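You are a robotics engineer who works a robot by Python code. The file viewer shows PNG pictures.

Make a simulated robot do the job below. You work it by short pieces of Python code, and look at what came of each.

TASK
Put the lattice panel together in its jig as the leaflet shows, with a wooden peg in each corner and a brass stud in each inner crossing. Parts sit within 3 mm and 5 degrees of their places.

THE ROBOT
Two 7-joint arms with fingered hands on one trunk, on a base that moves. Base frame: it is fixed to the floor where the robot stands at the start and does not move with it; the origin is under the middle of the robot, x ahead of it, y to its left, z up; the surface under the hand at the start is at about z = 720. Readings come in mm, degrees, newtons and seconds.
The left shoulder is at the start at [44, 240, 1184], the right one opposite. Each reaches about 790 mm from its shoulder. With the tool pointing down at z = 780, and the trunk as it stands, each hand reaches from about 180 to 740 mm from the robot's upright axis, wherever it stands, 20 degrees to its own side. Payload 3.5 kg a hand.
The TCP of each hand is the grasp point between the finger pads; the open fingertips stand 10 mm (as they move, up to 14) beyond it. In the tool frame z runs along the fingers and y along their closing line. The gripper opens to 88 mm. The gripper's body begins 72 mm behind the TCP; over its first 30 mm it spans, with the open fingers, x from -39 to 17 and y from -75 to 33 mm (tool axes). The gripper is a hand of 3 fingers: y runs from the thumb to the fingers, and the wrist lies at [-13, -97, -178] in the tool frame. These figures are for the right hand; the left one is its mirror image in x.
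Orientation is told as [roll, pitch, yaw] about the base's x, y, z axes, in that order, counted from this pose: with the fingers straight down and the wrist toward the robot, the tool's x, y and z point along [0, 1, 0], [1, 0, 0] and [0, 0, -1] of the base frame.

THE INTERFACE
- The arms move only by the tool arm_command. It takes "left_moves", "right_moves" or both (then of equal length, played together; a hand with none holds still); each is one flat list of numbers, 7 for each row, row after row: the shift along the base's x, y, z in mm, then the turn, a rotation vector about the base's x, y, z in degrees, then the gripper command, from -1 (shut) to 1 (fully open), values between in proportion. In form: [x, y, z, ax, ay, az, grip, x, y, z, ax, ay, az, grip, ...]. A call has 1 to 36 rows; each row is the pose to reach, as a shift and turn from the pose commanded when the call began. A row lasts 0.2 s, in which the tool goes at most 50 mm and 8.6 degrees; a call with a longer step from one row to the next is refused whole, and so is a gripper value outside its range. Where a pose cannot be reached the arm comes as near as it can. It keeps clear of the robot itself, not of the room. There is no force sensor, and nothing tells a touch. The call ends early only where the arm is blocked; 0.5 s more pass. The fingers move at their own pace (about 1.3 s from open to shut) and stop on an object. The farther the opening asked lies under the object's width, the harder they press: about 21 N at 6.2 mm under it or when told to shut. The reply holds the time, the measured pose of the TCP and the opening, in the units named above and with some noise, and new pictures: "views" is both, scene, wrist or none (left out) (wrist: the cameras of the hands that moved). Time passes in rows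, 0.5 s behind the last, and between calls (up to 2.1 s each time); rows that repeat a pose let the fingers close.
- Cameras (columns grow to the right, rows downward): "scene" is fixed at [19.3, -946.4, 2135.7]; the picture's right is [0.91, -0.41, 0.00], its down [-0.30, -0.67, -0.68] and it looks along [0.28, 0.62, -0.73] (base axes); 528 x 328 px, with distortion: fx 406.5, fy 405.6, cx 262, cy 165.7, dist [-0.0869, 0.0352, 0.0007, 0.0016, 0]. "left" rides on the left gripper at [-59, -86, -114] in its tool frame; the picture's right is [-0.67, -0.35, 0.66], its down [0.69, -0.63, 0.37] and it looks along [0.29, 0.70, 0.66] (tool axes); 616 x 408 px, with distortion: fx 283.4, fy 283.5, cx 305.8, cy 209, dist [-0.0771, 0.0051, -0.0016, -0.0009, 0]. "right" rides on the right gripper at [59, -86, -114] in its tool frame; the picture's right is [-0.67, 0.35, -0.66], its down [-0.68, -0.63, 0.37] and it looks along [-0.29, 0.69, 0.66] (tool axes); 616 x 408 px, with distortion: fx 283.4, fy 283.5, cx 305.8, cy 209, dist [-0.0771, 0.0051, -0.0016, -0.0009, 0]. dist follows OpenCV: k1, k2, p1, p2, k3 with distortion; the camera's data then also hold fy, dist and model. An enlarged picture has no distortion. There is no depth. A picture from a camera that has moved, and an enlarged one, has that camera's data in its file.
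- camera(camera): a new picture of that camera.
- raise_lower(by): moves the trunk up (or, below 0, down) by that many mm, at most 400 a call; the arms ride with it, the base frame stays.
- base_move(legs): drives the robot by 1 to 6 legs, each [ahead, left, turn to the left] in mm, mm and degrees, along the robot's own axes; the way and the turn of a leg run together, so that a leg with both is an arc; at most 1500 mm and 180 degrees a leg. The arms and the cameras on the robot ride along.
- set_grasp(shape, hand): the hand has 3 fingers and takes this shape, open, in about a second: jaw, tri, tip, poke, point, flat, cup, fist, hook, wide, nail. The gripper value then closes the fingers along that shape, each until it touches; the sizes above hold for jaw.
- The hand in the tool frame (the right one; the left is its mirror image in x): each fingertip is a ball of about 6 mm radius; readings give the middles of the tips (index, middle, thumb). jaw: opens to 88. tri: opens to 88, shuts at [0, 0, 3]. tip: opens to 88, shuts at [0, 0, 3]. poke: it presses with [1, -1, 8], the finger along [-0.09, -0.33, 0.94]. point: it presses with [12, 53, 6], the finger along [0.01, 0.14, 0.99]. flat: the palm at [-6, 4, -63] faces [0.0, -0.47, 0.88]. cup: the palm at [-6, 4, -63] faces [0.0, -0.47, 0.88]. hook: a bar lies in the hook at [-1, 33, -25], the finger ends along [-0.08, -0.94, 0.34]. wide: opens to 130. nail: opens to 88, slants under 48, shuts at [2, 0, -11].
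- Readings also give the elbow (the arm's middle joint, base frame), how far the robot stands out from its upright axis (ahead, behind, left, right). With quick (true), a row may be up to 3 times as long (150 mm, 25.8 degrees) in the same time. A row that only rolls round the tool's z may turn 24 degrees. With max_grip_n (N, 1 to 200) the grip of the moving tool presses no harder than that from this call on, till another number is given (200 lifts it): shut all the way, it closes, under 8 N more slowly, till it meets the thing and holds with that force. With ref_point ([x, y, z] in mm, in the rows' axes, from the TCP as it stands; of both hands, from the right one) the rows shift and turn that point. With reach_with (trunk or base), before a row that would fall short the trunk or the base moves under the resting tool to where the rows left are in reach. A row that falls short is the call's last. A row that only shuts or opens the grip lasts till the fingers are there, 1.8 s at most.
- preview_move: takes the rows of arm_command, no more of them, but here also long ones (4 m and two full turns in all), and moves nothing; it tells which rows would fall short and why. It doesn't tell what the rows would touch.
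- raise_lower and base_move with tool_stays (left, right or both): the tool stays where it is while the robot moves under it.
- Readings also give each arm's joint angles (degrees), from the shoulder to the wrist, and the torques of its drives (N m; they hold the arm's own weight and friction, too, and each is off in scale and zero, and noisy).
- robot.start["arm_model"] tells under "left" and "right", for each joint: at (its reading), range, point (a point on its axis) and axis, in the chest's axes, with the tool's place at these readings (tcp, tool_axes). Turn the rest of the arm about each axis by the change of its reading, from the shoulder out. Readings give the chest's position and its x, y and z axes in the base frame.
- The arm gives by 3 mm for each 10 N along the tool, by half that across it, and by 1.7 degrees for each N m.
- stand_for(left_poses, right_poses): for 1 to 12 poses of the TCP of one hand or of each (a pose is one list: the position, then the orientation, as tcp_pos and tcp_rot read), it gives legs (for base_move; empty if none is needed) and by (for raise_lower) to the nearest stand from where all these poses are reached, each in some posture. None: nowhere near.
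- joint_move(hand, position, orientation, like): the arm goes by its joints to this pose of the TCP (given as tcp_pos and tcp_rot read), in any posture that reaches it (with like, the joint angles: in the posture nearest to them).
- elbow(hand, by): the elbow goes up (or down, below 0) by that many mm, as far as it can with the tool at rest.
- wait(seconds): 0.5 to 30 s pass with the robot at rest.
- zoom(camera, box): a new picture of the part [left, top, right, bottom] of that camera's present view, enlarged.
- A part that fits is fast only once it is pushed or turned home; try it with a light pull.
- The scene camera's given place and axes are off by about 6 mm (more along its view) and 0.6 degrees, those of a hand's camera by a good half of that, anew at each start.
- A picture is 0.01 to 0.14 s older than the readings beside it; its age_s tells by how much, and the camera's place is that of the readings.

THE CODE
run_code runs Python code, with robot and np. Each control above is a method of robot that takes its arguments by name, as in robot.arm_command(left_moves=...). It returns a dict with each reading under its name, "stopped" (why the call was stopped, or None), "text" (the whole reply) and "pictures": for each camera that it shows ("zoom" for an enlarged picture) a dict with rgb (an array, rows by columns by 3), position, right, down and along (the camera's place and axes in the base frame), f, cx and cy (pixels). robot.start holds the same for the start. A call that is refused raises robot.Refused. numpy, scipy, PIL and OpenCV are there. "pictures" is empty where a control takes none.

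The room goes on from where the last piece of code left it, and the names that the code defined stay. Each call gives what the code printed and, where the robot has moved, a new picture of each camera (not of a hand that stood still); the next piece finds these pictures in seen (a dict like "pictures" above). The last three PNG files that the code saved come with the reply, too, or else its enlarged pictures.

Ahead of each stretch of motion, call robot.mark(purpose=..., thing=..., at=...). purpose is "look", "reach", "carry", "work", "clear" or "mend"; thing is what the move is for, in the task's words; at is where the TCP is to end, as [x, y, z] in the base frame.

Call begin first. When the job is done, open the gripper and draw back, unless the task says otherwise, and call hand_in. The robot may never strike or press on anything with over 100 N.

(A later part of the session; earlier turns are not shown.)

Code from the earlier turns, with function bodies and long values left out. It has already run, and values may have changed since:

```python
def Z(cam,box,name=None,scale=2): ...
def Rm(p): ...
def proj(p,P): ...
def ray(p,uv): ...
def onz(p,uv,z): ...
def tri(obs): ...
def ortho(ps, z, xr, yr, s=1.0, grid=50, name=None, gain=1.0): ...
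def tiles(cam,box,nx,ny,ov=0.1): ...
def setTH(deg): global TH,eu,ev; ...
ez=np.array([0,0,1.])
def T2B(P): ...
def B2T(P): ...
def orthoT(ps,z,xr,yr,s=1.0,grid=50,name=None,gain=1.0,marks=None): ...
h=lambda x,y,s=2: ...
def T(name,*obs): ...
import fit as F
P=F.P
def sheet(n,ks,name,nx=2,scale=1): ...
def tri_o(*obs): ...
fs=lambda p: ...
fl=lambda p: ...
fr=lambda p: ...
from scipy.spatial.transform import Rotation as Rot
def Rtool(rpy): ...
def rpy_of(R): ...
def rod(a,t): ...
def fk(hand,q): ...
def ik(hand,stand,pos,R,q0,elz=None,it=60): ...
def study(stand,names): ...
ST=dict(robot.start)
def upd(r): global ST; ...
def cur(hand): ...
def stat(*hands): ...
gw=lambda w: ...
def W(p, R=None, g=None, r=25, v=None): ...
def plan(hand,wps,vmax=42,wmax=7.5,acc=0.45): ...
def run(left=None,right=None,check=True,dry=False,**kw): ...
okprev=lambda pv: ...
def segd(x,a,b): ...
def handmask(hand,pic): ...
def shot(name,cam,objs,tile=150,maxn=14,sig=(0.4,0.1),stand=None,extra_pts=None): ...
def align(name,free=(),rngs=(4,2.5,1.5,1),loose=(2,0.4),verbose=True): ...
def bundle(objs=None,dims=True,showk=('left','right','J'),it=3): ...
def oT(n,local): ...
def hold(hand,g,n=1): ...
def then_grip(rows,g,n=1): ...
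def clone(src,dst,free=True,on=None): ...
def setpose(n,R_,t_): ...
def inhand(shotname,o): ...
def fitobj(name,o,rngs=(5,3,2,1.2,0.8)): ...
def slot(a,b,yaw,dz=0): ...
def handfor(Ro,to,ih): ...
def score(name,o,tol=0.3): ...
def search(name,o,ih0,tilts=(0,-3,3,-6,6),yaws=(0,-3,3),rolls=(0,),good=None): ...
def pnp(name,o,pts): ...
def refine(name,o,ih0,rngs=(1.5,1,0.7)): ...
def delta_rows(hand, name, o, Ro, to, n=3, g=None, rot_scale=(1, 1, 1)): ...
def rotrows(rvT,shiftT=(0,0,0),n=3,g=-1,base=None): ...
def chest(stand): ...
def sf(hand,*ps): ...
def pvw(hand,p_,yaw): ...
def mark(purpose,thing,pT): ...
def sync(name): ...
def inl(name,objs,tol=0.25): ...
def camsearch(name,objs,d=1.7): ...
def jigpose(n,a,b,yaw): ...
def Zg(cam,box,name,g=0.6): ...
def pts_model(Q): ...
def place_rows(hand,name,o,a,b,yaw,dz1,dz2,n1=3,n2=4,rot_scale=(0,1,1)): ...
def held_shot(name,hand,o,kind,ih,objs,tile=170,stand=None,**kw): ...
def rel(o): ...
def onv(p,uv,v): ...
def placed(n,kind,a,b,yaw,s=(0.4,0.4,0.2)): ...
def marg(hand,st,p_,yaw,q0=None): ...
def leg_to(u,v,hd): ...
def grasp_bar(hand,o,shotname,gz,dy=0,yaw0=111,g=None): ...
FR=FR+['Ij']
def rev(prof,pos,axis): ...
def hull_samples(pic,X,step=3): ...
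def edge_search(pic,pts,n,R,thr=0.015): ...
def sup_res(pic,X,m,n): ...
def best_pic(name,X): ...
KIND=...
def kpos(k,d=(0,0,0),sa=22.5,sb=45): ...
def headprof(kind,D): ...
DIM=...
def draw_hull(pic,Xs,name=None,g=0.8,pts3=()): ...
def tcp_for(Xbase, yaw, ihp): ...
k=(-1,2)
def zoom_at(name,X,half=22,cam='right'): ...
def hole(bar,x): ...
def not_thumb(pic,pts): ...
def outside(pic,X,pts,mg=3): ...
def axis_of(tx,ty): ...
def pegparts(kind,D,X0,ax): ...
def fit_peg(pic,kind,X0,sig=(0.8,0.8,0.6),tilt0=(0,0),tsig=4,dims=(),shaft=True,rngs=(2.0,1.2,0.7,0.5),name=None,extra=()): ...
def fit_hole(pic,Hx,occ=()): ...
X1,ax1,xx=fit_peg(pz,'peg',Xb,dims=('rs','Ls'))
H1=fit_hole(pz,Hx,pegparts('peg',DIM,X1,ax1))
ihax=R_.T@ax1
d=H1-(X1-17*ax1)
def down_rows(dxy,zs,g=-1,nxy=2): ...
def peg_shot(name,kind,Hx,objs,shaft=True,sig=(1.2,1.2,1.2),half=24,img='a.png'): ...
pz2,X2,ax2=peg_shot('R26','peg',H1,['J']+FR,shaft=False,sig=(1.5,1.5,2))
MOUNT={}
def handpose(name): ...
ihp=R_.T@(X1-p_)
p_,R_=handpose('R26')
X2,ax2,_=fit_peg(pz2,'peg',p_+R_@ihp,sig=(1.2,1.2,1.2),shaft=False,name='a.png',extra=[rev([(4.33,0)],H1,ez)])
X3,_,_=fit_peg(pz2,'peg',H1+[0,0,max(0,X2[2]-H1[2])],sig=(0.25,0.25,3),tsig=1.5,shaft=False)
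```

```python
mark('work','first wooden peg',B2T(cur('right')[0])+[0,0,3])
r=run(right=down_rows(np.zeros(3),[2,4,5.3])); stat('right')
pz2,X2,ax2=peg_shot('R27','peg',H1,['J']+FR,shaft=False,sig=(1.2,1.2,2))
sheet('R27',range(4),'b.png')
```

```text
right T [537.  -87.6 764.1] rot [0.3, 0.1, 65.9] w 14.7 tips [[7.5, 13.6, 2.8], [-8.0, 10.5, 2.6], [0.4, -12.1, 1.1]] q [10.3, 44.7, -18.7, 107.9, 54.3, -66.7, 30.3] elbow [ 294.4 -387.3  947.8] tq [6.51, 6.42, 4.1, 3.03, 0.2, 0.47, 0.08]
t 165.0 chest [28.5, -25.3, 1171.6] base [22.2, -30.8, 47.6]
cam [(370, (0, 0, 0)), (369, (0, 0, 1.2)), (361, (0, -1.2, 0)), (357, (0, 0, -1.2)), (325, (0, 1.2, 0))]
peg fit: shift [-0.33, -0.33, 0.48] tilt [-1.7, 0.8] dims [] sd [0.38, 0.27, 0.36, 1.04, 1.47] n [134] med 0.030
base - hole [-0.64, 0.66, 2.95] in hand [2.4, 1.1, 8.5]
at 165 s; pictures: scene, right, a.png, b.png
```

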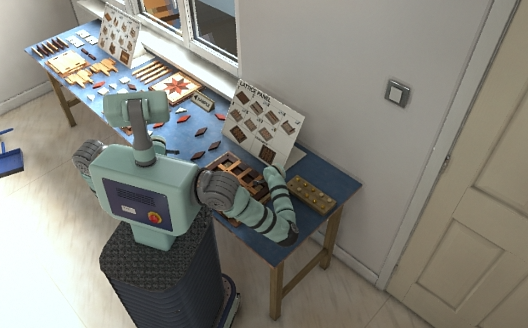

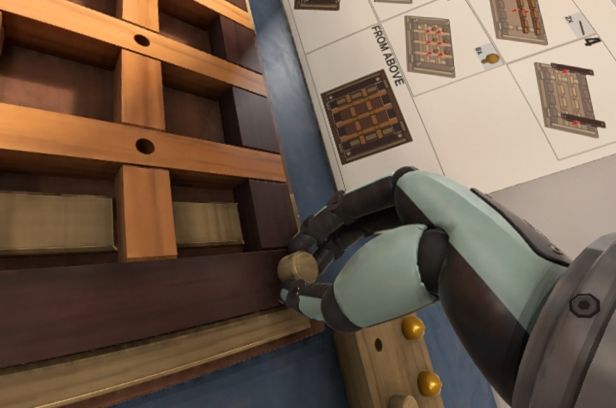

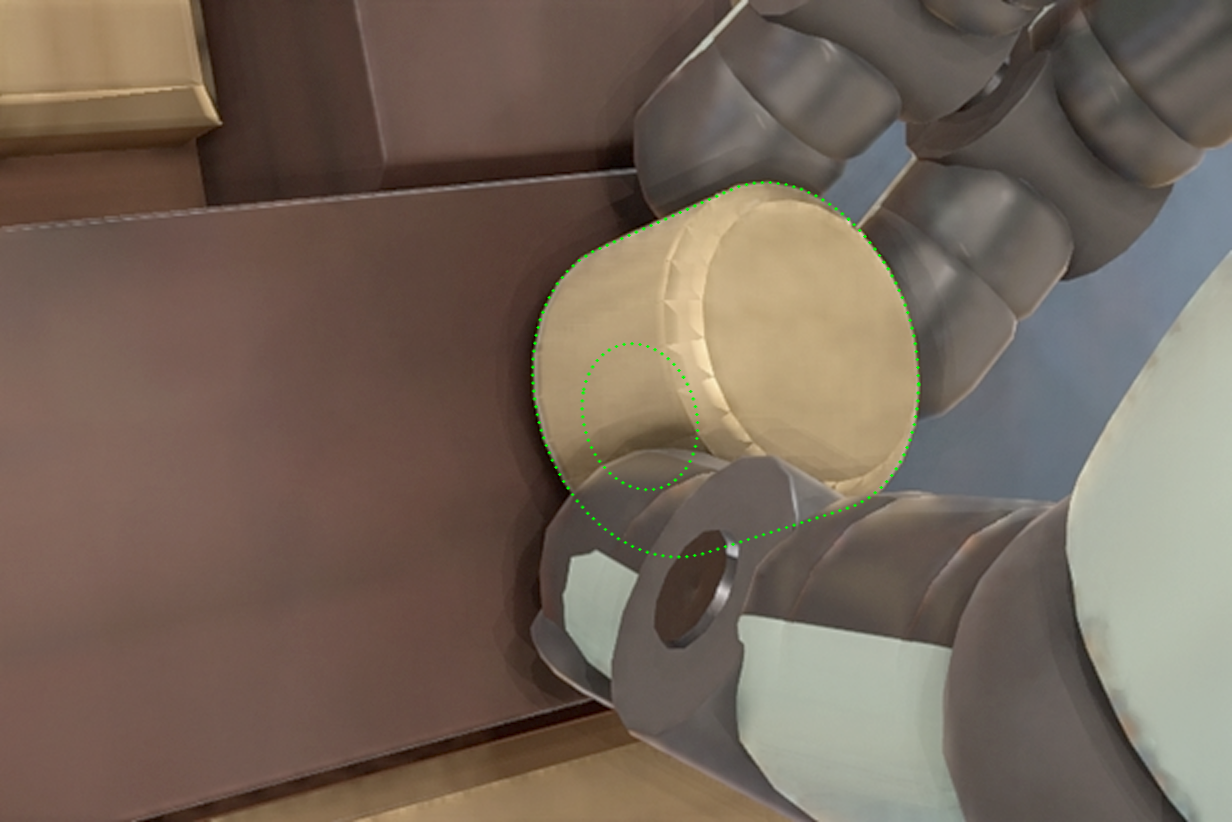

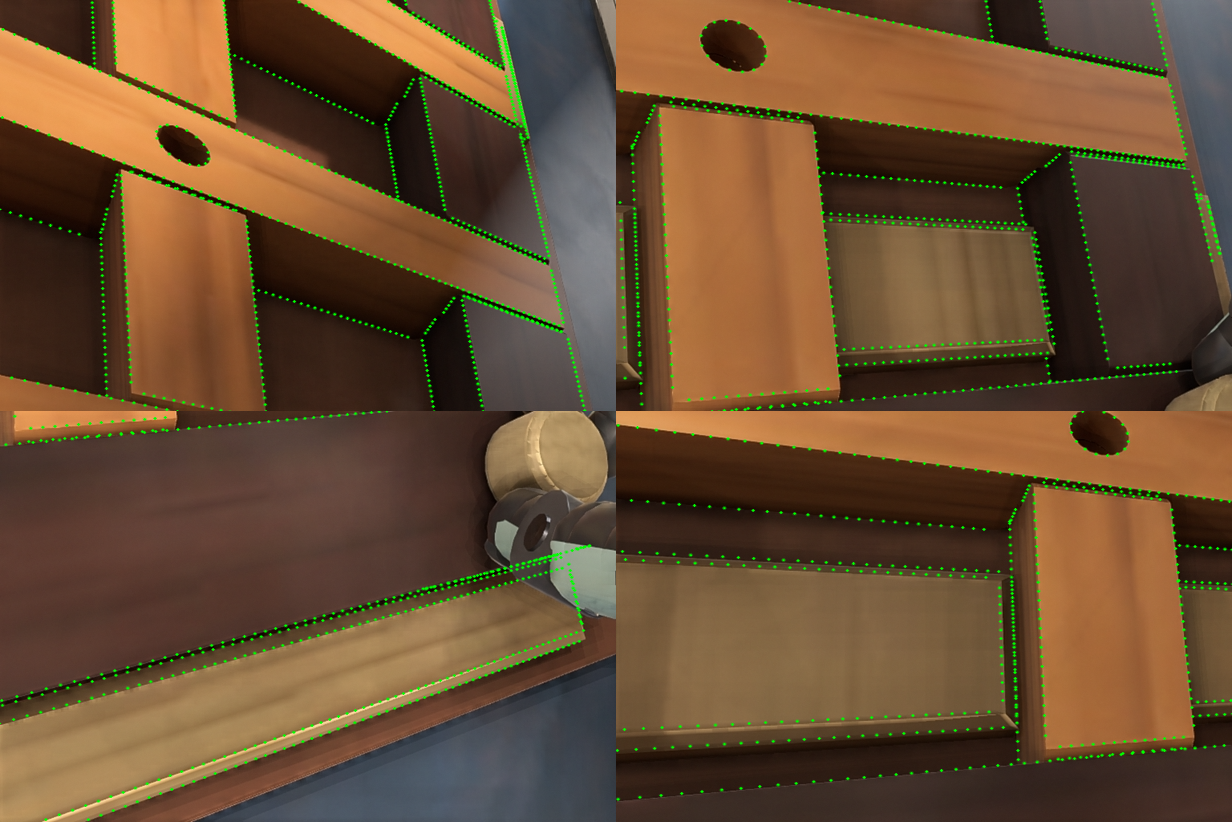

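```python
def force(hand,st0,st1):
    q=np.array(st1[hand+'_joint angles']); p_,R_,pts,axs=fk(hand,q); J=np.r_[np.cross(axs,p_-pts).T/1000,axs.T][:3]
    dt=np.array(st1[hand+'_joint torques'])-np.array(st0[hand+'_joint torques']); f=np.linalg.lstsq(J.T,dt,rcond=None)[0]
    return B2T(-np.array(st1['chest axes']).T@f)
mark('work','first wooden peg',B2T(cur('right')[0])+[0,0,10])
g26=gw(26)
rows=np.array([[0,0,-2,0,0,0,-1],[0,0,-3.3,0,0,0,-1],[0,0,-3.3,0,0,0,g26],[0,0,1,0,0,0,g26],[0,0,9,0,0,0,g26],[0,0,15,0,0,0,g26],[0,0,15,0,0,0,-1]],float)
r=run(right=rows,max_grip_n=12); stat('right'); st0=ST
r=run(right=down_rows(np.zeros(3),[-2.5,-5,-7.5,-10,-11.5,-11.5])); stat('right'); print('force on hand',force('right',st0,ST))
Zg('right',[240,215,360,320],'a.png',0.7);
```

```text
right T [535.6 -87.1 780. ] rot [0.4, -0.1, 65.9] w 0.0 tips [[6.9, 2.3, 3.7], [-8.4, 1.7, 2.8], [-0.2, -5.0, 2.3]] q [10.8, 46.0, -18.0, 110.1, 56.1, -69.1, 32.2] elbow [ 298.7 -392.2  954.6] tq [5.91, 6.41, 4.58, 2.78, 0.05, 0.33, 0.0]
t 169.2 chest [28.6, -25.3, 1171.6] base [22.2, -30.8, 47.6]
right T [537.1 -86.6 773.4] rot [0.3, -0.2, 65.9] w 0.0 tips [[7.0, -0.1, 3.3], [-7.9, 1.0, 2.1], [0.3, -2.2, 1.1]] q [10.8, 45.5, -18.4, 108.8, 55.4, -67.7, 31.2] elbow [ 305.4 -391.4  951.1] tq [1.27, 4.55, 0.42, 0.3, 0.52, -0.59, 0.01]
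t 170.7 chest [25.8, -27.4, 1171.9] base [22.2, -30.9, 47.6]
force on hand [ 2.2 -1.7 11.7]
at 171 s; pictures: scene, right, a.png
```

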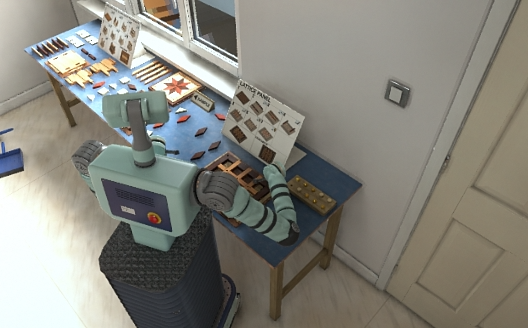

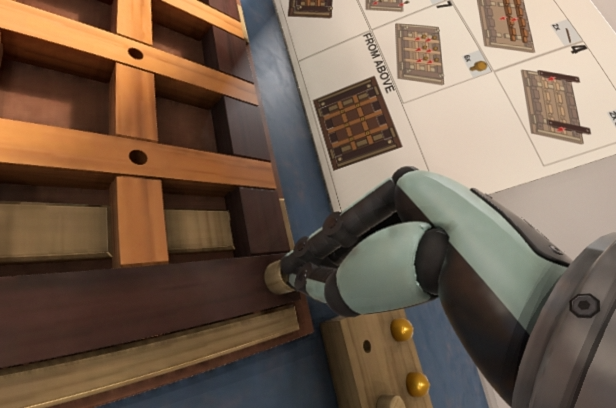

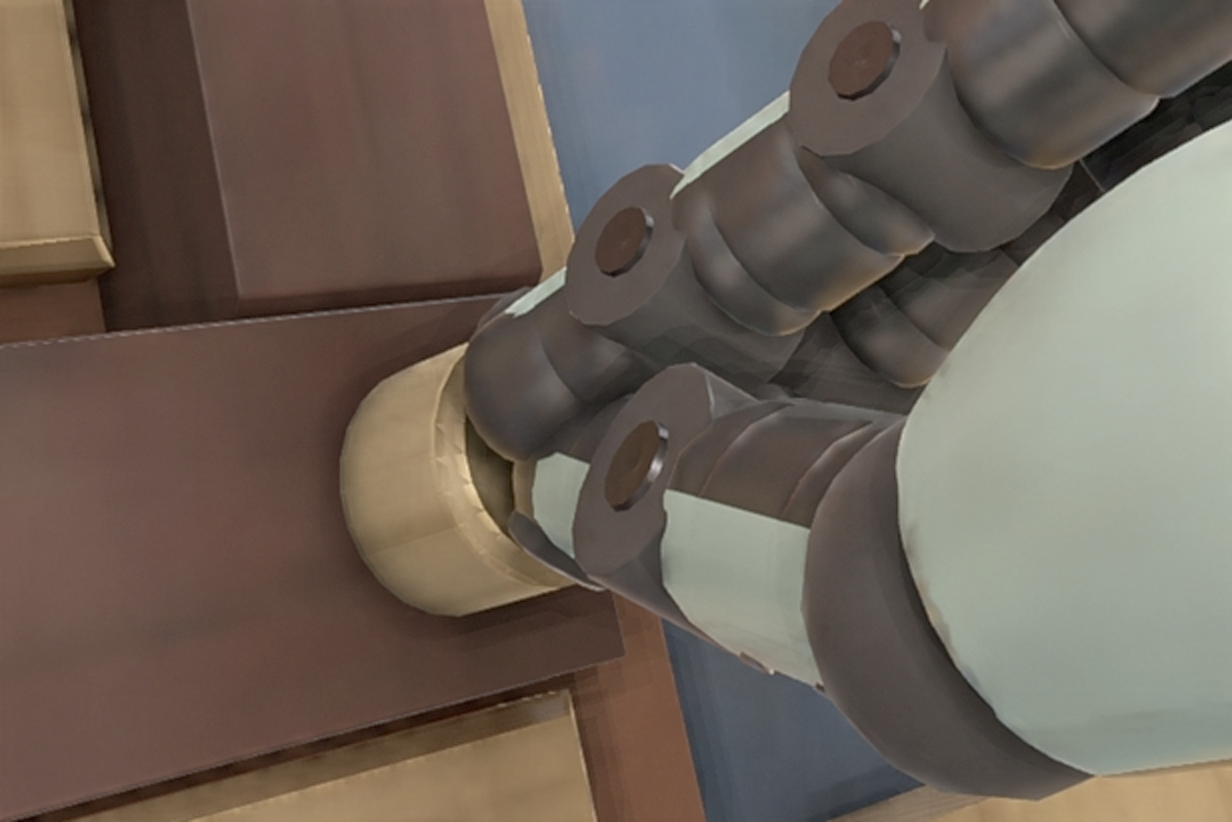

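```python
import inspect
print(DIM, KIND)
stat('right')
```

```text
{'r': 9.3, 'h': 13.2, 'r0': 9.3, 'r1': 9.3, 'h1': 7.5, 'r2': 8.3, 'h2': 10.5, 'r3': 5.5, 'h3': 13.2, 'h4': 16.1, 'sa': np.float64(22.456692798710314), 'sb': np.float64(45.0187526603853), 'rs': np.float64(3.8566712865130834), 'Ls': np.float64(15.85698966326203)} {(-1, 2): 'peg', (-1, 1): 'peg', (1, -1): 'peg', (1, -2): 'peg', (-1, 0): 'stud', (-1, -1): 'stud', (-1, -2): 'stud', (1, 2): 'stud', (1, 1): 'stud', (1, 0): 'stud'}
right T [537.1 -86.6 773.4] rot [0.3, -0.2, 65.9] w 0.0 tips [[7.0, -0.1, 3.3], [-7.9, 1.0, 2.1], [0.3, -2.2, 1.1]] q [10.8, 45.5, -18.4, 108.8, 55.4, -67.7, 31.2] elbow [ 305.4 -391.4  951.1] tq [1.27, 4.55, 0.42, 0.3, 0.52, -0.59, 0.01]
t 170.7 chest [25.8, -27.4, 1171.9] base [22.2, -30.9, 47.6]
at 171 s; pictures: none, as the robot has not moved
```

```python
print(B2T(H1), B2T(hole('Fj',105)))
print(robot.start['text'][:3000] if 'text' in robot.start else '')
```

```text
[536.  -87.4 753.2] [536.4 -87.6 753.2]
time: 0.0
left_tcp_pos: [370.8, 295.7, 1002.0]
left_tcp_rot: [-0.1, 0.1, 0.1]
left_gripper_width: 87.8
left_shape: jaw
left_fingertips: [[-5.0, 48.8, 1.2], [9.1, 49.9, 2.5], [-0.1, -50.3, 1.0]]
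left_joint angles: [13.9, 55.6, 5.5, 144.0, 92.4, -125.0, 86.8]
left_joint torques: [5.28, 6.95, 3.5, 1.52, -0.22, 0.01, -0.01]
left_elbow: [112.4, 487.6, 1021.1]
right_tcp_pos: [448.1, -36.0, 946.9]
right_tcp_rot: [-0.1, 0.1, 0.0]
right_gripper_width: 87.3
right_shape: jaw
right_fingertips: [[6.0, 49.1, 2.2], [-9.3, 50.1, 2.6], [-0.5, -49.9, 0.6]]
right_joint angles: [32.8, -3.8, -25.2, 116.4, 41.9, -141.0, 83.5]
right_joint torques: [8.51, -2.73, 1.15, 2.98, -0.06, 0.04, 0.01]
right_elbow: [199.9, -190.7, 929.0]
trunk travel left (down, up): [-262.0, 192.0]
robot x, y, heading: [-2.2, -1.1, 0.2]
stands out: [512.0, 230.0, 565.0, 304.0]
chest position: [2.8, 1.1, 1185.6]
chest axes: [[0.9949, -0.0001, -0.1008], [0.0, 1.0, -0.0013], [0.1008, 0.0013, 0.9949]]
at 171 s; pictures: none, as the robot has not moved
```

```python
st0=dict(ST)
mark('work','wooden peg',(536.5,-87,766))
run(right=down_rows(np.zeros(3),[-1.5,-3,-3]),max_grip_n=8)
stat('right'); print('extra force',force('right',st0,ST))
mark('reach','wooden peg',(536.5,-87,781))
rows=np.array([[0,0,6,0,0,0,-1],[0,0,13,0,0,0,-1],[0,0,16,0,0,0,gw(14)],[0,0,16,0,0,0,gw(28)]],float)
run(right=rows)
stat('right')
shot('R28','right',['J']+FR,tile=190,maxn=8); align('R28',verbose=False); camsearch('R28',FR,d=1.2); sync('R28'); stat('right')
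pz=zoom_at('R28',H1+[0,0,5],24); X,ax,_=fit_peg(pz,'peg',H1,sig=(1.2,1.2,1.2),shaft=False,name='a.png'); print(B2T(X-H1))
```

```text
right T [537.6 -86.4 773.4] rot [0.3, -0.4, 65.8] w 0.0 tips [[7.0, -0.1, 3.3], [-7.3, -0.1, 1.7], [0.3, -2.2, 1.1]] q [10.7, 45.5, -18.3, 108.7, 55.3, -67.3, 31.0] elbow [ 305.4 -391.4  951.1] tq [-1.92, 3.81, -1.66, -1.34, 0.77, -1.77, -0.15]
t 171.4 chest [25.6, -27.1, 1171.9] base [22.2, -30.8, 47.6]
extra force [2.  0.9 6. ]
right T [535.7 -87.7 781.9] rot [0.4, 0.0, 65.9] w 28.2 tips [[7.1, 20.7, 2.8], [-7.3, 19.9, 2.3], [0.5, -21.4, 2.5]] q [10.8, 46.2, -18.0, 110.2, 56.3, -69.1, 32.4] elbow [ 301.  -394.9  956.2] tq [6.12, 5.86, 4.57, 2.43, 0.1, 0.36, 0.03]
t 173.0 chest [27.9, -25.4, 1171.6] base [22.2, -30.8, 47.6]
cam [(447, (0, 0, 1.2)), (446, (0, 0, 0)), (444, (0, -1.2, 0)), (432, (0, 0, -1.2)), (380, (0, 1.2, 0))]
right T [536.9 -89.5 781.4] rot [np.float64(0.38455780737360185), np.float64(0.11037952885131289), np.float64(65.81517929778212)] w 28.2 tips [[7.1, 20.7, 2.8], [-7.3, 19.9, 2.3], [0.5, -21.4, 2.5]] q [10.8, 46.2, -18.0, 110.2, 56.3, -69.1, 32.4] elbow [ 301.  -394.9  956.2] tq [6.12, 5.86, 4.57, 2.43, 0.1, 0.36, 0.03]
t 173.0 chest [27.9, -25.4, 1171.6] base [22.2, -30.8, 47.6]
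peg fit: shift [-0.13, 0.17, 0.4] tilt [-1.2, -0.0] dims [] sd [0.23, 0.13, 0.3, 0.89, 1.33] n [144] med 0.026
[-0.1  0.2  0.4]
at 173 s; pictures: scene, right, a.png
```

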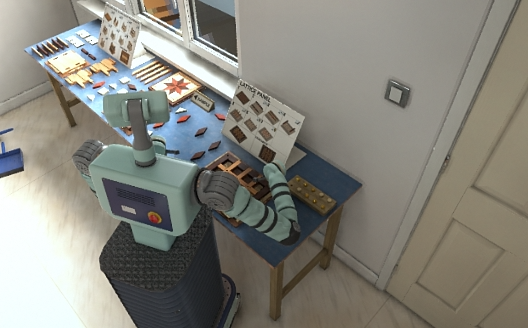

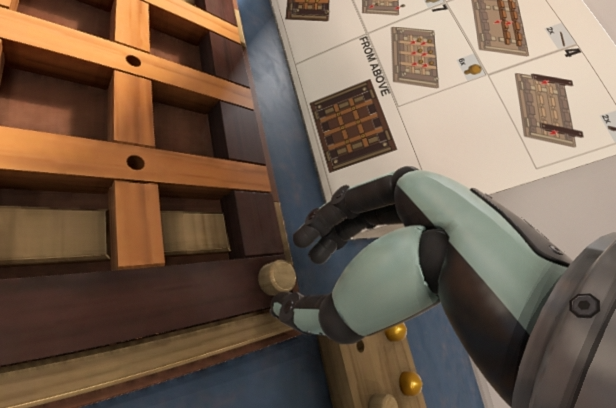

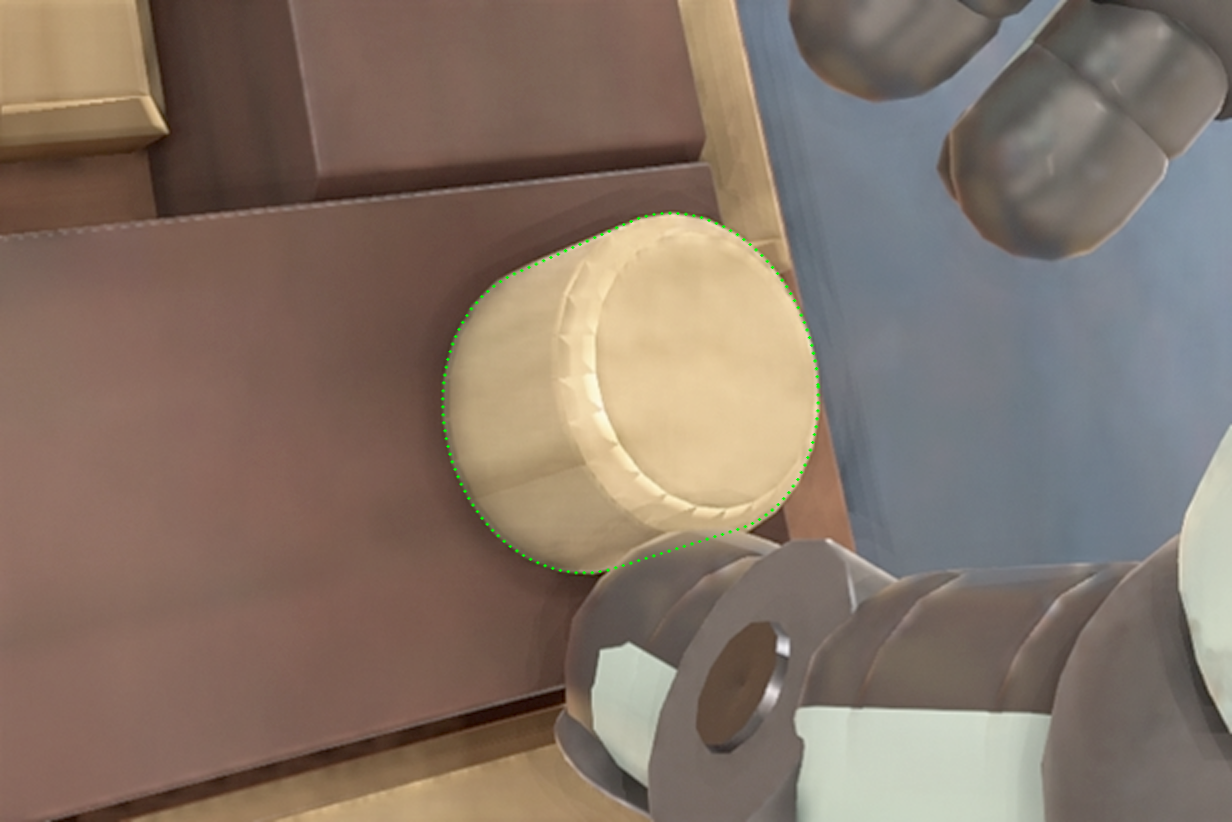

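```python
tg=tcp_for(H1,66,(2.4,1.3,11.0)); print(tg)
mark('reach','wooden peg',tg)
rows=plan('right',[W(tg+[0,0,8],66,gw(28),r=3,v=12),W(tg,66,gw(28),v=8)])
run(right=then_grip(rows,-1),max_grip_n=8); stat('right')
shot('R29','right',['J']+FR,tile=190,maxn=8); align('R29',verbose=False); camsearch('R29',FR,d=1.2)
pz=zoom_at('R29',H1+[0,0,5],24); X,ax,_=fit_peg(pz,'peg',H1,sig=(1.2,1.2,1.2),shaft=False,name='a.png'); print(B2T(X-H1))
p_,R_=handpose('R29'); ihp=R_.T@(X-p_); ihax=R_.T@ax; print(ihp)
st0=dict(ST)
mark('work','wooden peg',tg+[0,0,3])
run(right=down_rows(np.zeros(3),[1.5,3,3])); stat('right'); print(force('right',st0,ST))
pz,X,ax=peg_shot('R30','peg',H1,['J']+FR,shaft=False,sig=(1.2,1.2,2.5),img='b.png')
```

```text
[536.8 -90.1 764.2]
right T [536.3 -87.6 762.4] rot [0.0, 0.1, 65.9] w 14.0 tips [[8.8, 13.4, 2.9], [-6.9, 10.1, 3.3], [-0.4, -12.4, 1.6]] q [10.0, 44.3, -18.3, 108.1, 53.9, -67.1, 30.1] elbow [ 291.  -391.   947.3] tq [5.97, 5.72, 4.02, 2.92, 0.2, 0.33, 0.02]
t 175.3 chest [27.8, -25.6, 1171.0] base [22.2, -30.8, 47.6]
cam [(357, (0, 0, 0)), (355, (0, 0, 1.2)), (353, (0, 0, -1.2)), (339, (0, -1.2, 0)), (291, (0, 1.2, 0))]
peg fit: shift [-0.76, -0.33, 0.77] tilt [-3.2, -0.4] dims [] sd [0.35, 0.26, 0.34, 1.17, 1.4] n [133] med 0.032
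[-0.8 -0.3  0.8]
[ 2.8  0.8 10. ]
right T [536.2 -89.1 766.3] rot [0.0, 0.1, 65.9] w 13.2 tips [[7.6, 12.0, 2.7], [-7.3, 9.8, 2.8], [-0.4, -12.4, 1.6]] q [10.1, 44.6, -18.1, 108.6, 54.3, -67.7, 30.6] elbow [ 294.8 -391.7  948.3] tq [6.17, 5.43, 4.12, 2.68, 0.11, 0.26, 0.02]
t 176.1 chest [27.8, -25.6, 1171.0] base [22.2, -30.8, 47.6]
[-1.3 -0.9  1.2]
cam [(349, (0, 0, 0)), (345, (0, 0, 1.2)), (345, (0, 0, -1.2)), (335, (0, -1.2, 0)), (277, (1.2, 0, 0))]
peg fit: shift [-0.34, 0.25, -0.08] tilt [0.9, 1.0] dims [] sd [0.38, 0.26, 0.36, 1.01, 1.59] n [137] med 0.039
base - hole [-1.16, 0.1, 4.01] in hand [3.2, 0.8, 10.1]
at 176 s; pictures: scene, right, a.png, b.png
```

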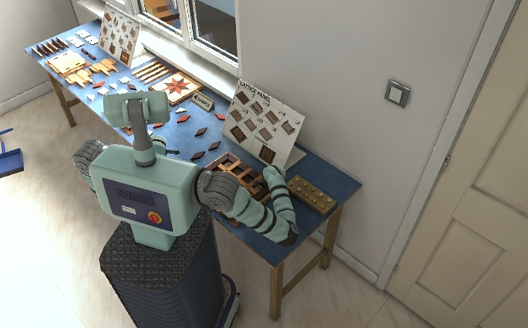

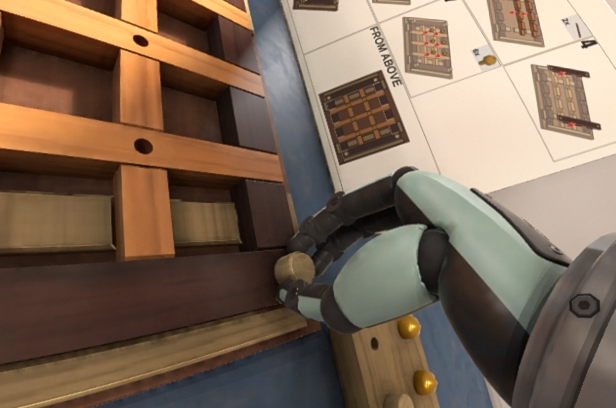

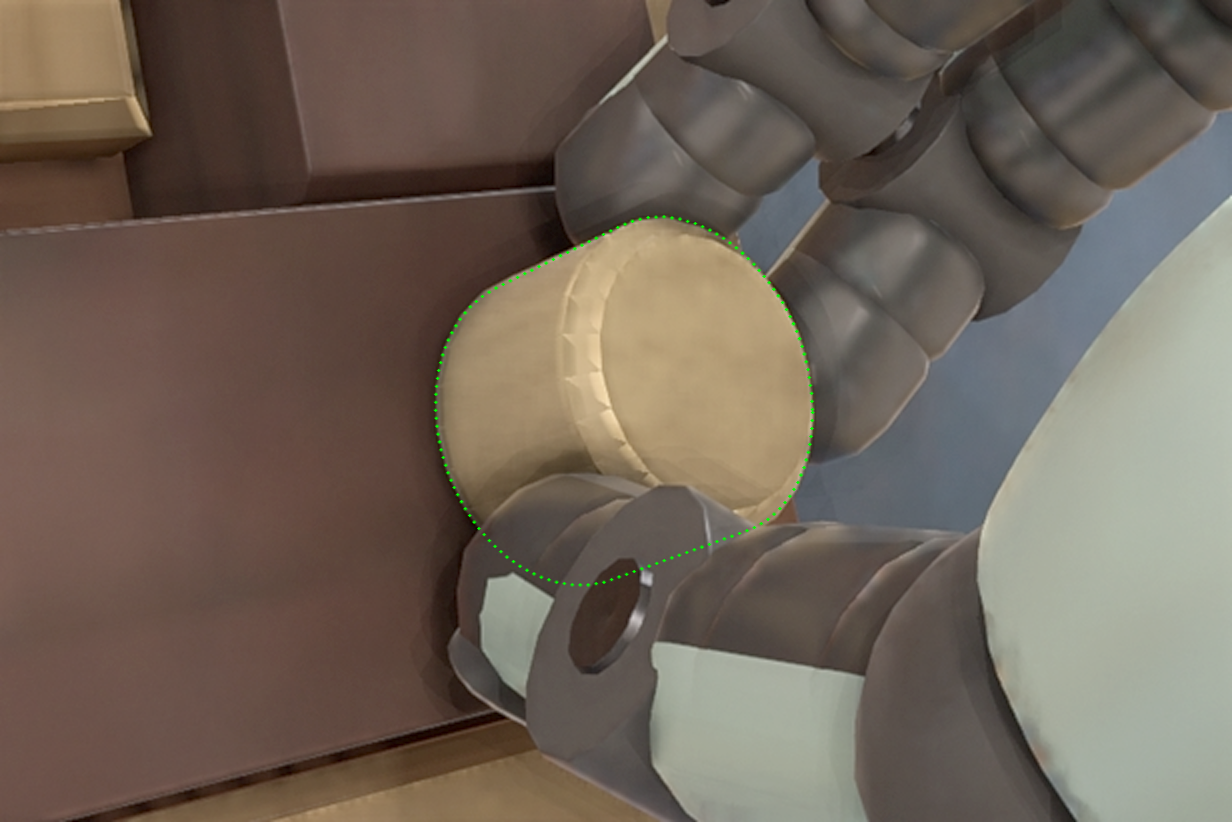

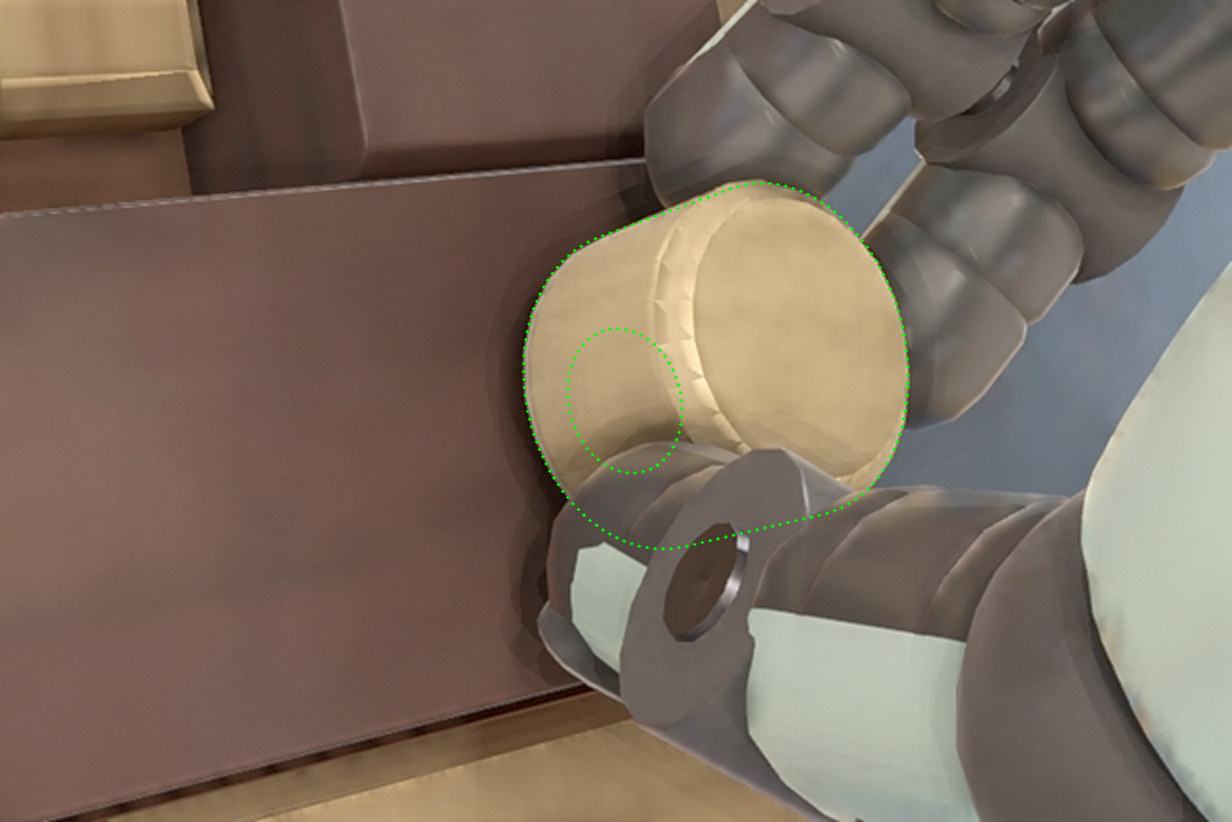

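```python
mark('work','wooden peg',tg)
d=T2B([0.8,0,0])
rows=down_rows(d,[-2.5,-4.5,-5.5,-5.5])
rows=np.r_[rows,[np.r_[rows[-1,:6],gw(28)]]]
run(right=rows); stat('right')
kk=(-1,1); tg=tcp_for(kpos(kk),66,(2.4,1.3,10.2)); print(tg)
p0=B2T(cur('right')[0])
mark('reach','wooden peg',tg+[0,0,28])
run(right=plan('right',[W(np.r_[p0[:2],796],66,gw(28),r=12,v=22),W(tg+[0,0,42],66,gw(30),r=12),W(tg+[0,0,28],66,gw(30))])); stat('right')
shot('R31','right',['K','Bj','Fj','J'],tile=170); align('R31',verbose=False); camsearch('R31',['K','Bj','Fj'],d=1.2); sync('R31'); stat('right')
pz=zoom_at('R31',kpos(kk)+[0,0,5],24); Xk,axk,_=fit_peg(pz,'peg',kpos(kk),sig=(0.8,0.8,0.3),shaft=False,name='a.png')
pz=zoom_at('R31',H1+[0,0,5],24); X,ax,_=fit_peg(pz,'peg',H1,sig=(0.6,0.6,1.2),shaft=False,name='b.png')
```

```text
right T [535.8 -89.1 763. ] rot [0.1, 0.0, 65.9] w 31.6 tips [[7.1, 22.1, 3.8], [-8.1, 20.0, 3.6], [0.0, -22.7, 1.7]] q [10.0, 44.2, -18.4, 107.8, 53.8, -66.6, 29.8] elbow [ 293.3 -389.7  946.5] tq [5.47, 6.0, 4.08, 2.3, -0.03, 0.28, -0.01]
t 178.4 chest [27.4, -25.8, 1171.0] base [22.2, -30.8, 47.6]
[ 614.4 -195.3  753.3]
right T [ 614.8 -196.   780. ] rot [0.1, 0.1, 65.9] w 30.4 tips [[7.3, 20.7, 4.9], [-7.7, 21.1, 3.1], [0.0, -22.7, 1.7]] q [10.3, 55.6, -10.2, 92.6, 76.7, -58.1, 5.5] elbow [ 315.  -427.2  992.8] tq [5.77, 8.94, 5.24, 2.38, 0.13, 0.33, 0.1]
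t 180.5 chest [28.3, -25.8, 1171.5] base [22.2, -30.8, 47.6]
cam [(135, (0, 0, -1.2)), (128, (0, 0, 0)), (117, (0, -1.2, 0)), (111, (0, 0, 1.2)), (104, (0, 1.2, 0))]
right T [ 616.  -196.4  780.5] rot [np.float64(-0.11842016229715163), np.float64(0.14472566789542557), np.float64(65.71931304999013)] w 30.4 tips [[7.3, 20.7, 4.9], [-7.7, 21.1, 3.1], [0.0, -22.7, 1.7]] q [10.3, 55.6, -10.2, 92.6, 76.7, -58.1, 5.5] elbow [ 315.  -427.2  992.8] tq [5.77, 8.94, 5.24, 2.38, 0.13, 0.33, 0.1]
t 180.5 chest [28.3, -25.8, 1171.5] base [22.2, -30.8, 47.6]
peg fit: shift [-0.2, -0.18, -0.27] tilt [-3.3, 5.2] dims [] sd [0.2, 0.1, 0.23, 0.67, 1.19] n [162] med 0.068
peg fit: shift [-0.22, -1.06, 0.5] tilt [-2.1, -0.7] dims [] sd [0.05, 0.18, 0.18, 0.92, 0.3] n [189] med 0.053
at 180 s; pictures: scene, right, a.png, b.png
```

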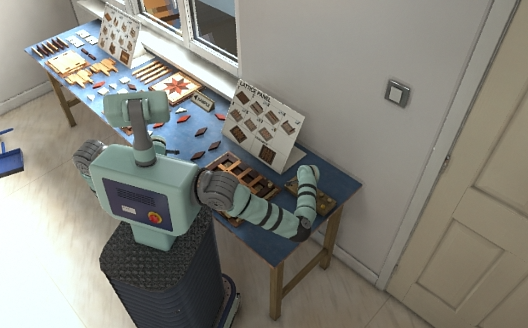

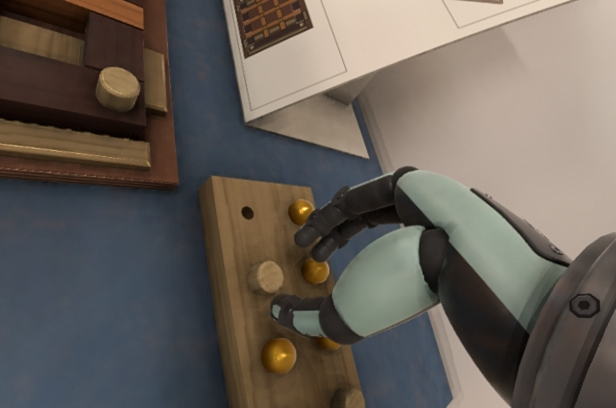

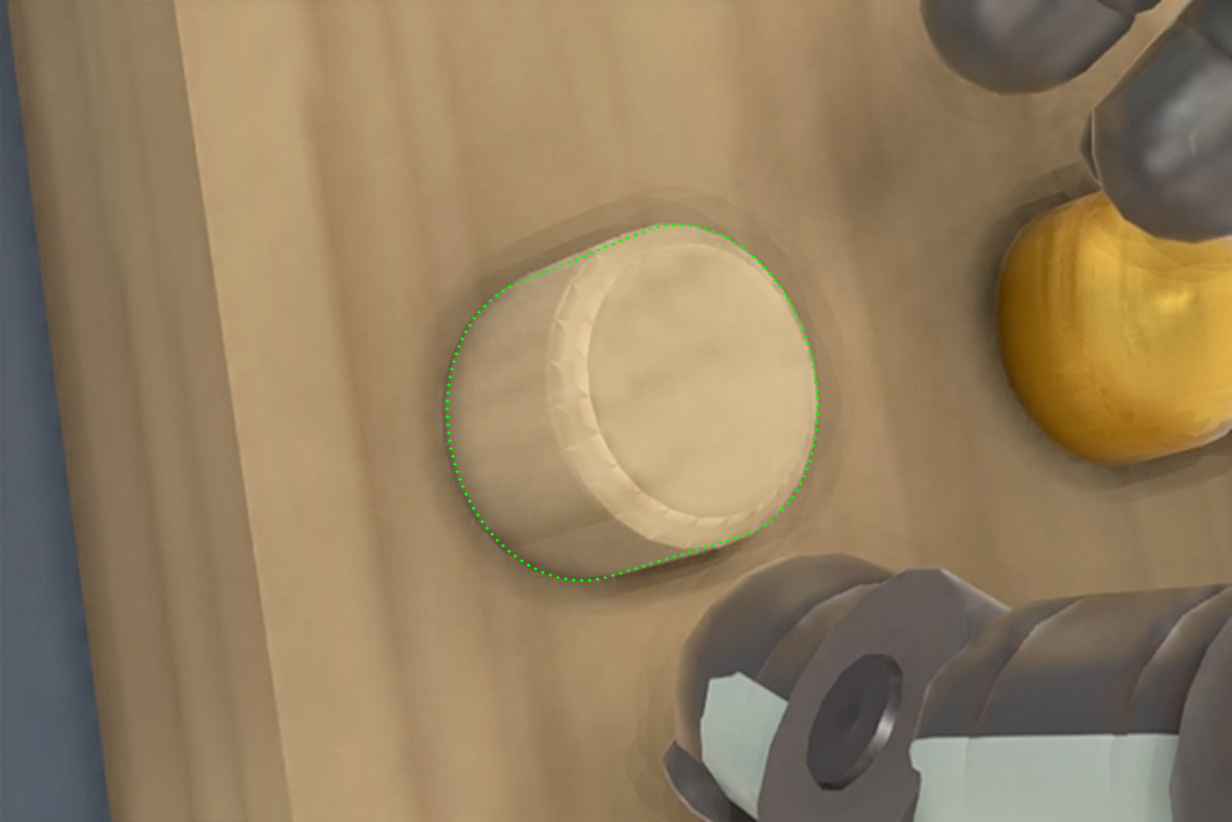

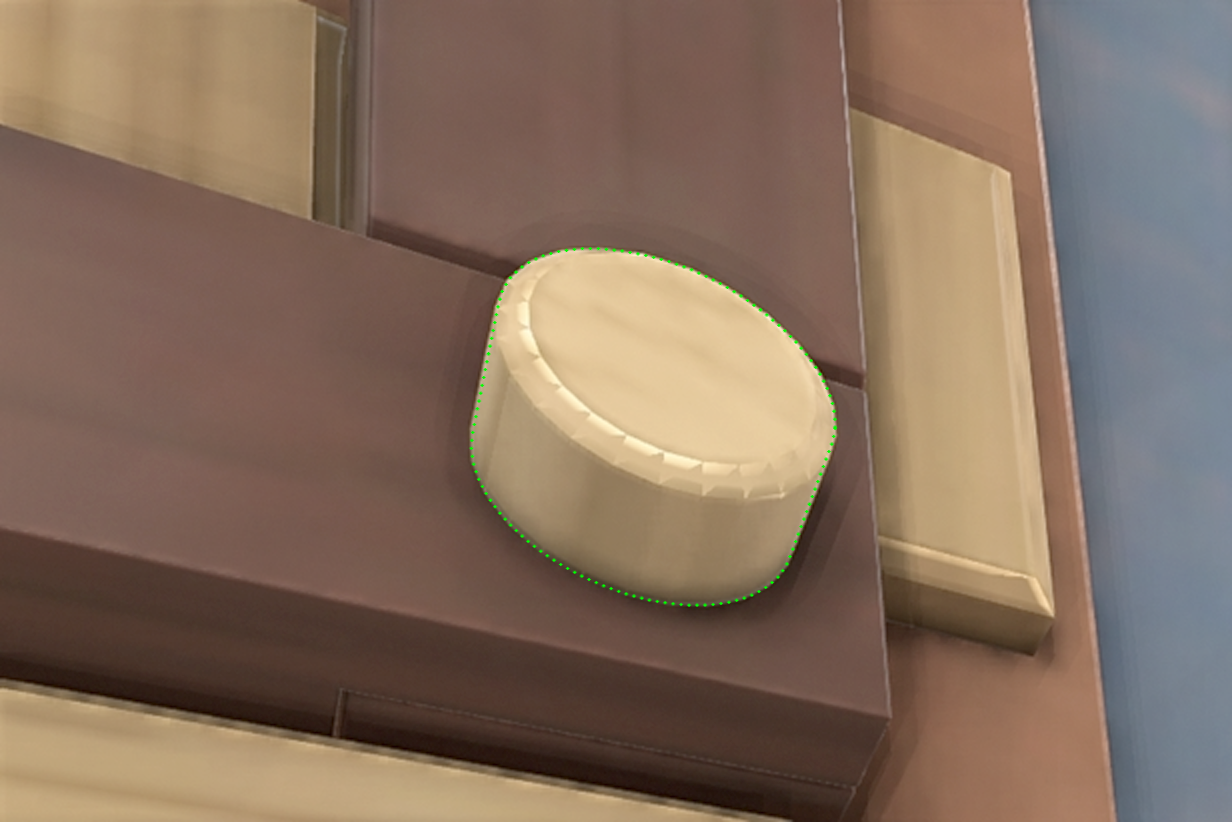

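```python
def pick(Xk,yaw,thing,ih=(2.0,1.3,10.2),w=30):
    global tg
    tg=tcp_for(Xk,yaw,ih); mark('reach',thing,tg)
    rows=plan('right',[W(tg+[0,0,13],yaw,gw(w),r=4,v=14),W(tg,yaw,gw(w),v=8)])
    run(right=then_grip(rows,-1),max_grip_n=8); stat('right')
pick(kpos(kk)+T2B([-0.2,0.1,0]),66,'wooden peg')
H2=hole('Ej',105); print(B2T(H2))
print(pvw('right',tcp_for(H2+[0,0,27],66,(2.4,1.3,9)),66))
```

```text
right T [ 613.  -193.4  752.1] rot [0.0, -0.3, 66.5] w 12.8 tips [[8.0, 10.2, 3.8], [-7.0, 10.5, 2.7], [-0.2, -17.0, 2.8]] q [10.2, 52.7, -11.5, 88.8, 75.3, -54.4, 0.7] elbow [ 311.5 -416.1  981.1] tq [5.06, 9.35, 4.95, 1.8, 0.06, 0.09, 0.0]
t 182.9 chest [28.0, -25.6, 1171.5] base [22.2, -30.8, 47.6]
[535.2 192.5 753.2]
every row is in reach
at 183 s; pictures: scene, right
```

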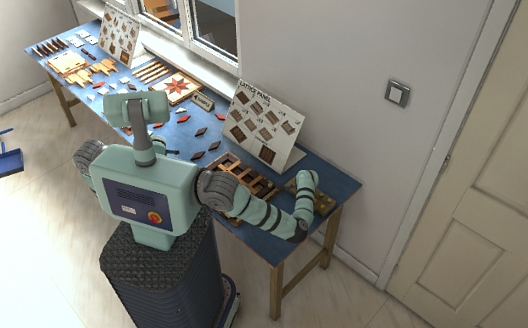

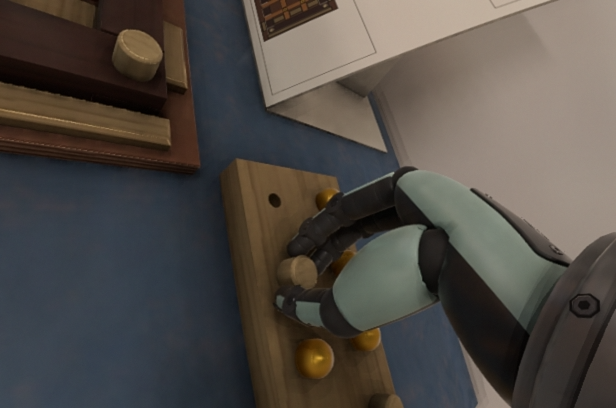

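```python
shot('R32','right',['K','Bj','Fj','J'],tile=170); align('R32',verbose=False); camsearch('R32',['K','Bj','Fj'],d=1.2)
pz=zoom_at('R32',kpos(kk)+[0,0,5],24); X,ax,_=fit_peg(pz,'peg',kpos(kk),sig=(0.8,0.8,0.3),tsig=1.5,shaft=False,name='a.png')
p_,R_=handpose('R32'); print(B2T(p_), R_.T@(X-p_)); r=robot.camera(camera='right'); print(r.get('right_fingertips'), r.get('right_gripper_width'))
```

```text
cam [(117, (0, 0, 1.2)), (116, (0, 0, 0)), (114, (0, 1.2, 0)), (91, (0, -1.2, 0)), (88, (-1.2, 0, 0))]
peg fit: shift [-0.5, -0.88, 0.15] tilt [3.4, 0.1] dims [] sd [0.23, 0.16, 0.24, 0.65, 1.06] n [120] med 0.041
[ 614.2 -194.4  752.8] [ 1.4 -0.2  9.6]
None None
at 183 s; pictures: a.png
```

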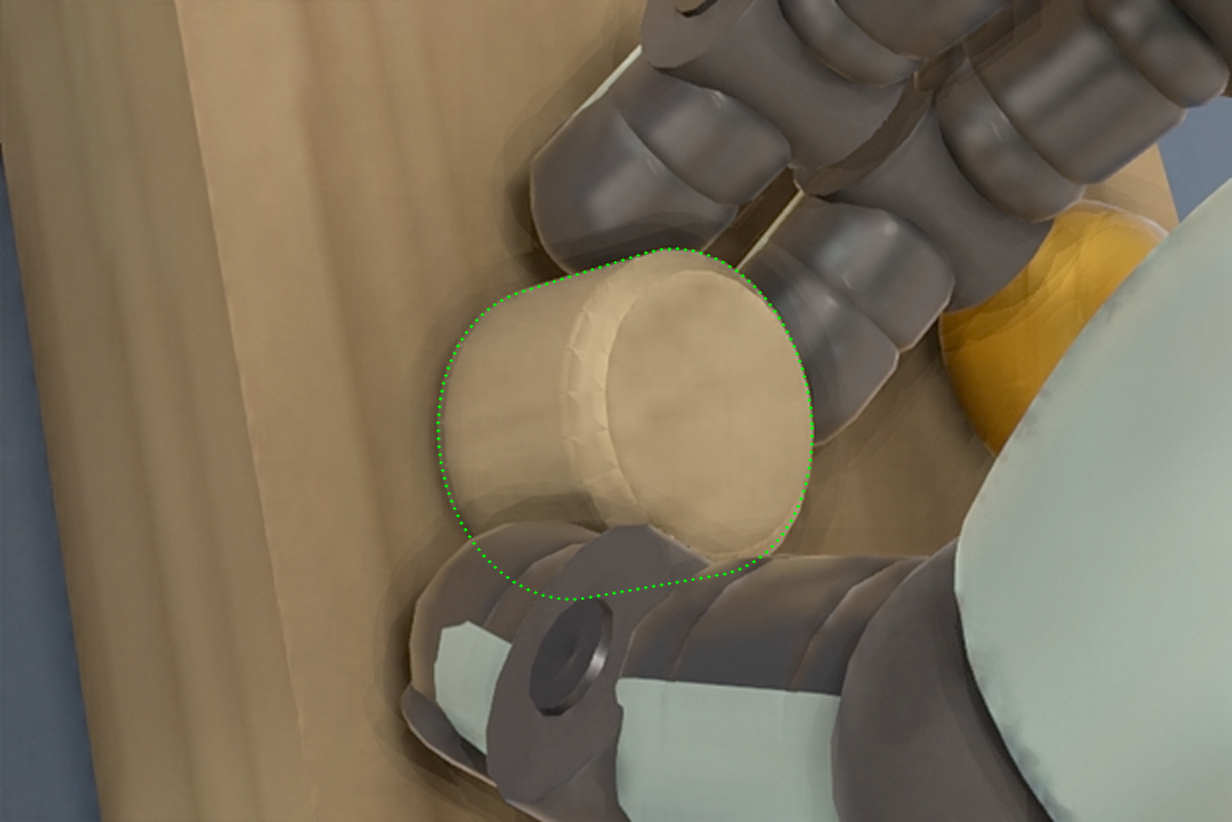

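```python
mark('carry','wooden peg',tg+[0,0,26])
run(right=down_rows(np.zeros(3),[0.8,1.6,3.5,8,15,22,26])); stat('right')
pz=robot.zoom(camera='right',box=[235,225,360,330])
```

```text
right T [ 613.1 -194.1  778.4] rot [0.0, -0.3, 66.5] w 11.9 tips [[7.8, 9.6, 3.9], [-7.0, 10.5, 2.7], [0.2, -15.1, 2.0]] q [9.9, 55.6, -10.5, 92.9, 76.6, -57.0, 4.8] elbow [ 315.8 -423.5  993.9] tq [5.99, 9.6, 5.32, 2.11, 0.25, 0.38, 0.05]
t 184.9 chest [28.3, -25.8, 1171.4] base [22.2, -30.8, 47.6]
at 185 s; pictures: scene, right, 816_zoom.png
```

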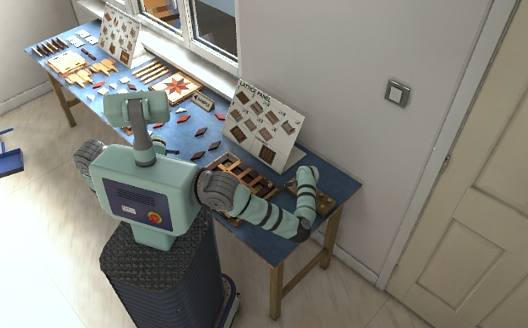

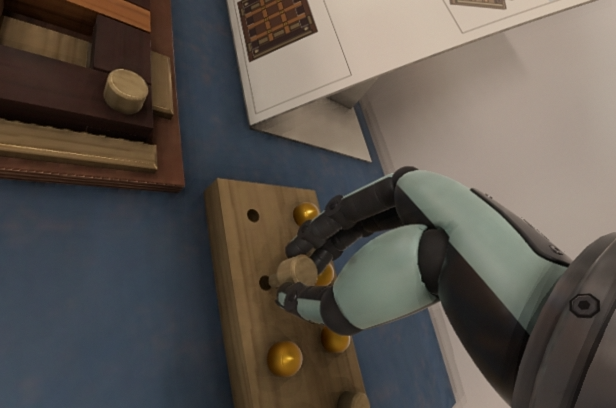

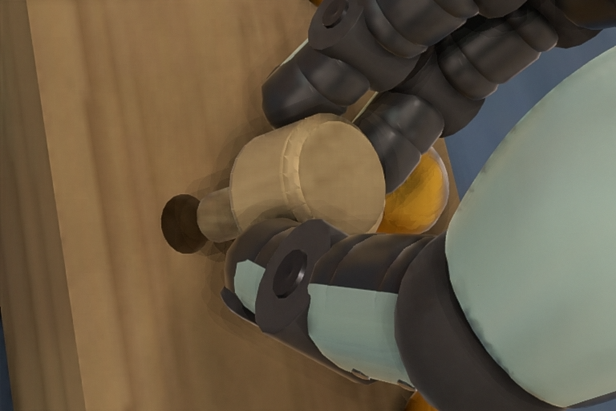

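```python
def carry(Hx,yaw,thing,ih=(1.6,0,9.6),via=None,hz=808,hov=27):
    global tg
    tg=tcp_for(Hx+[0,0,hov],yaw,ih); mark('carry',thing,tg); p0=B2T(cur('right')[0])
    wps=[W(np.r_[p0[:2],hz],None,-1,r=18)]
    for v_ in (via or []): wps.append(W(np.r_[v_[:2],hz],v_[2] if len(v_)>2 else None,-1,r=60))
    wps+=[W(np.r_[tg[:2],max(hz-4,tg[2]+6)],yaw,-1,r=12),W(tg,yaw,-1,v=12)]
    run(right=plan('right',wps)); stat('right')
def measure(name,kind,Hx,ih=(1.6,0,9.6),objs=None):
    global ihp,ihax,X1,ax1,Hm
    objs=objs or FR
    shot(name,'right',['J']+objs,tile=190,maxn=8); align(name,verbose=False); camsearch(name,objs,d=1.2); sync(name)
    p_,R_=handpose(name); Xb=p_+R_@np.array(ih,float)
    pz=zoom_at(name,Xb+[0,0,-10],26); X1,ax1,_=fit_peg(pz,kind,Xb,sig=(1.2,1.2,0.8),name=None)
    Hm=fit_hole(pz,Hx,pegparts(kind,DIM,X1,ax1))
    draw_hull(pz,list(pegparts(kind,DIM,X1,ax1))+[rev([(4.33,0)],Hm,ez)],'a.png',g=0.7)
    ihp=R_.T@(X1-p_); ihax=R_.T@ax1
    print('ihp',ihp.round(1),'axis T',B2T(ax1*100).round(1),'tip-hole',B2T(X1-17*ax1-Hm).round(2),'base-hole',B2T(X1-Hm).round(2))
carry(H2,66,'wooden peg',via=[(555,-90)])
measure('R33','peg',H2)
```

```text
right T [537.7 192.8 789.3] rot [-0.1, 0.2, 65.8] w 10.8 tips [[7.0, 9.5, 3.3], [-7.0, 10.5, 2.7], [-0.5, -14.3, 2.5]] q [45.9, 12.8, -36.1, 75.6, 38.6, -76.9, 49.5] elbow [ 361.2 -148.4  953.6] tq [11.38, 0.4, 2.99, 2.99, -0.06, 0.31, 0.0]
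t 188.2 chest [27.6, -22.8, 1171.5] base [22.2, -30.8, 47.6]
cam [(111, (0, 0, 0)), (111, (0, 0, 1.2)), (110, (1.2, 0, 0)), (104, (0, 0, -1.2)), (82, (-1.2, 0, 0))]
peg fit: shift [0.51, -0.82, 0.27] tilt [1.6, 0.3] dims [] sd [0.22, 0.14, 0.29, 0.22, 0.26] n [115, 52] med 0.026
hole shift [0.02, -0.34, 0.0] 92
ihp [ 0.7 -0.2  9.3] axis T [ -0.6  -2.9 100. ] tip-hole [ 1.5  0.4 11.4] base-hole [ 1.4 -0.  28.4]
at 188 s; pictures: scene, right, a.png
```

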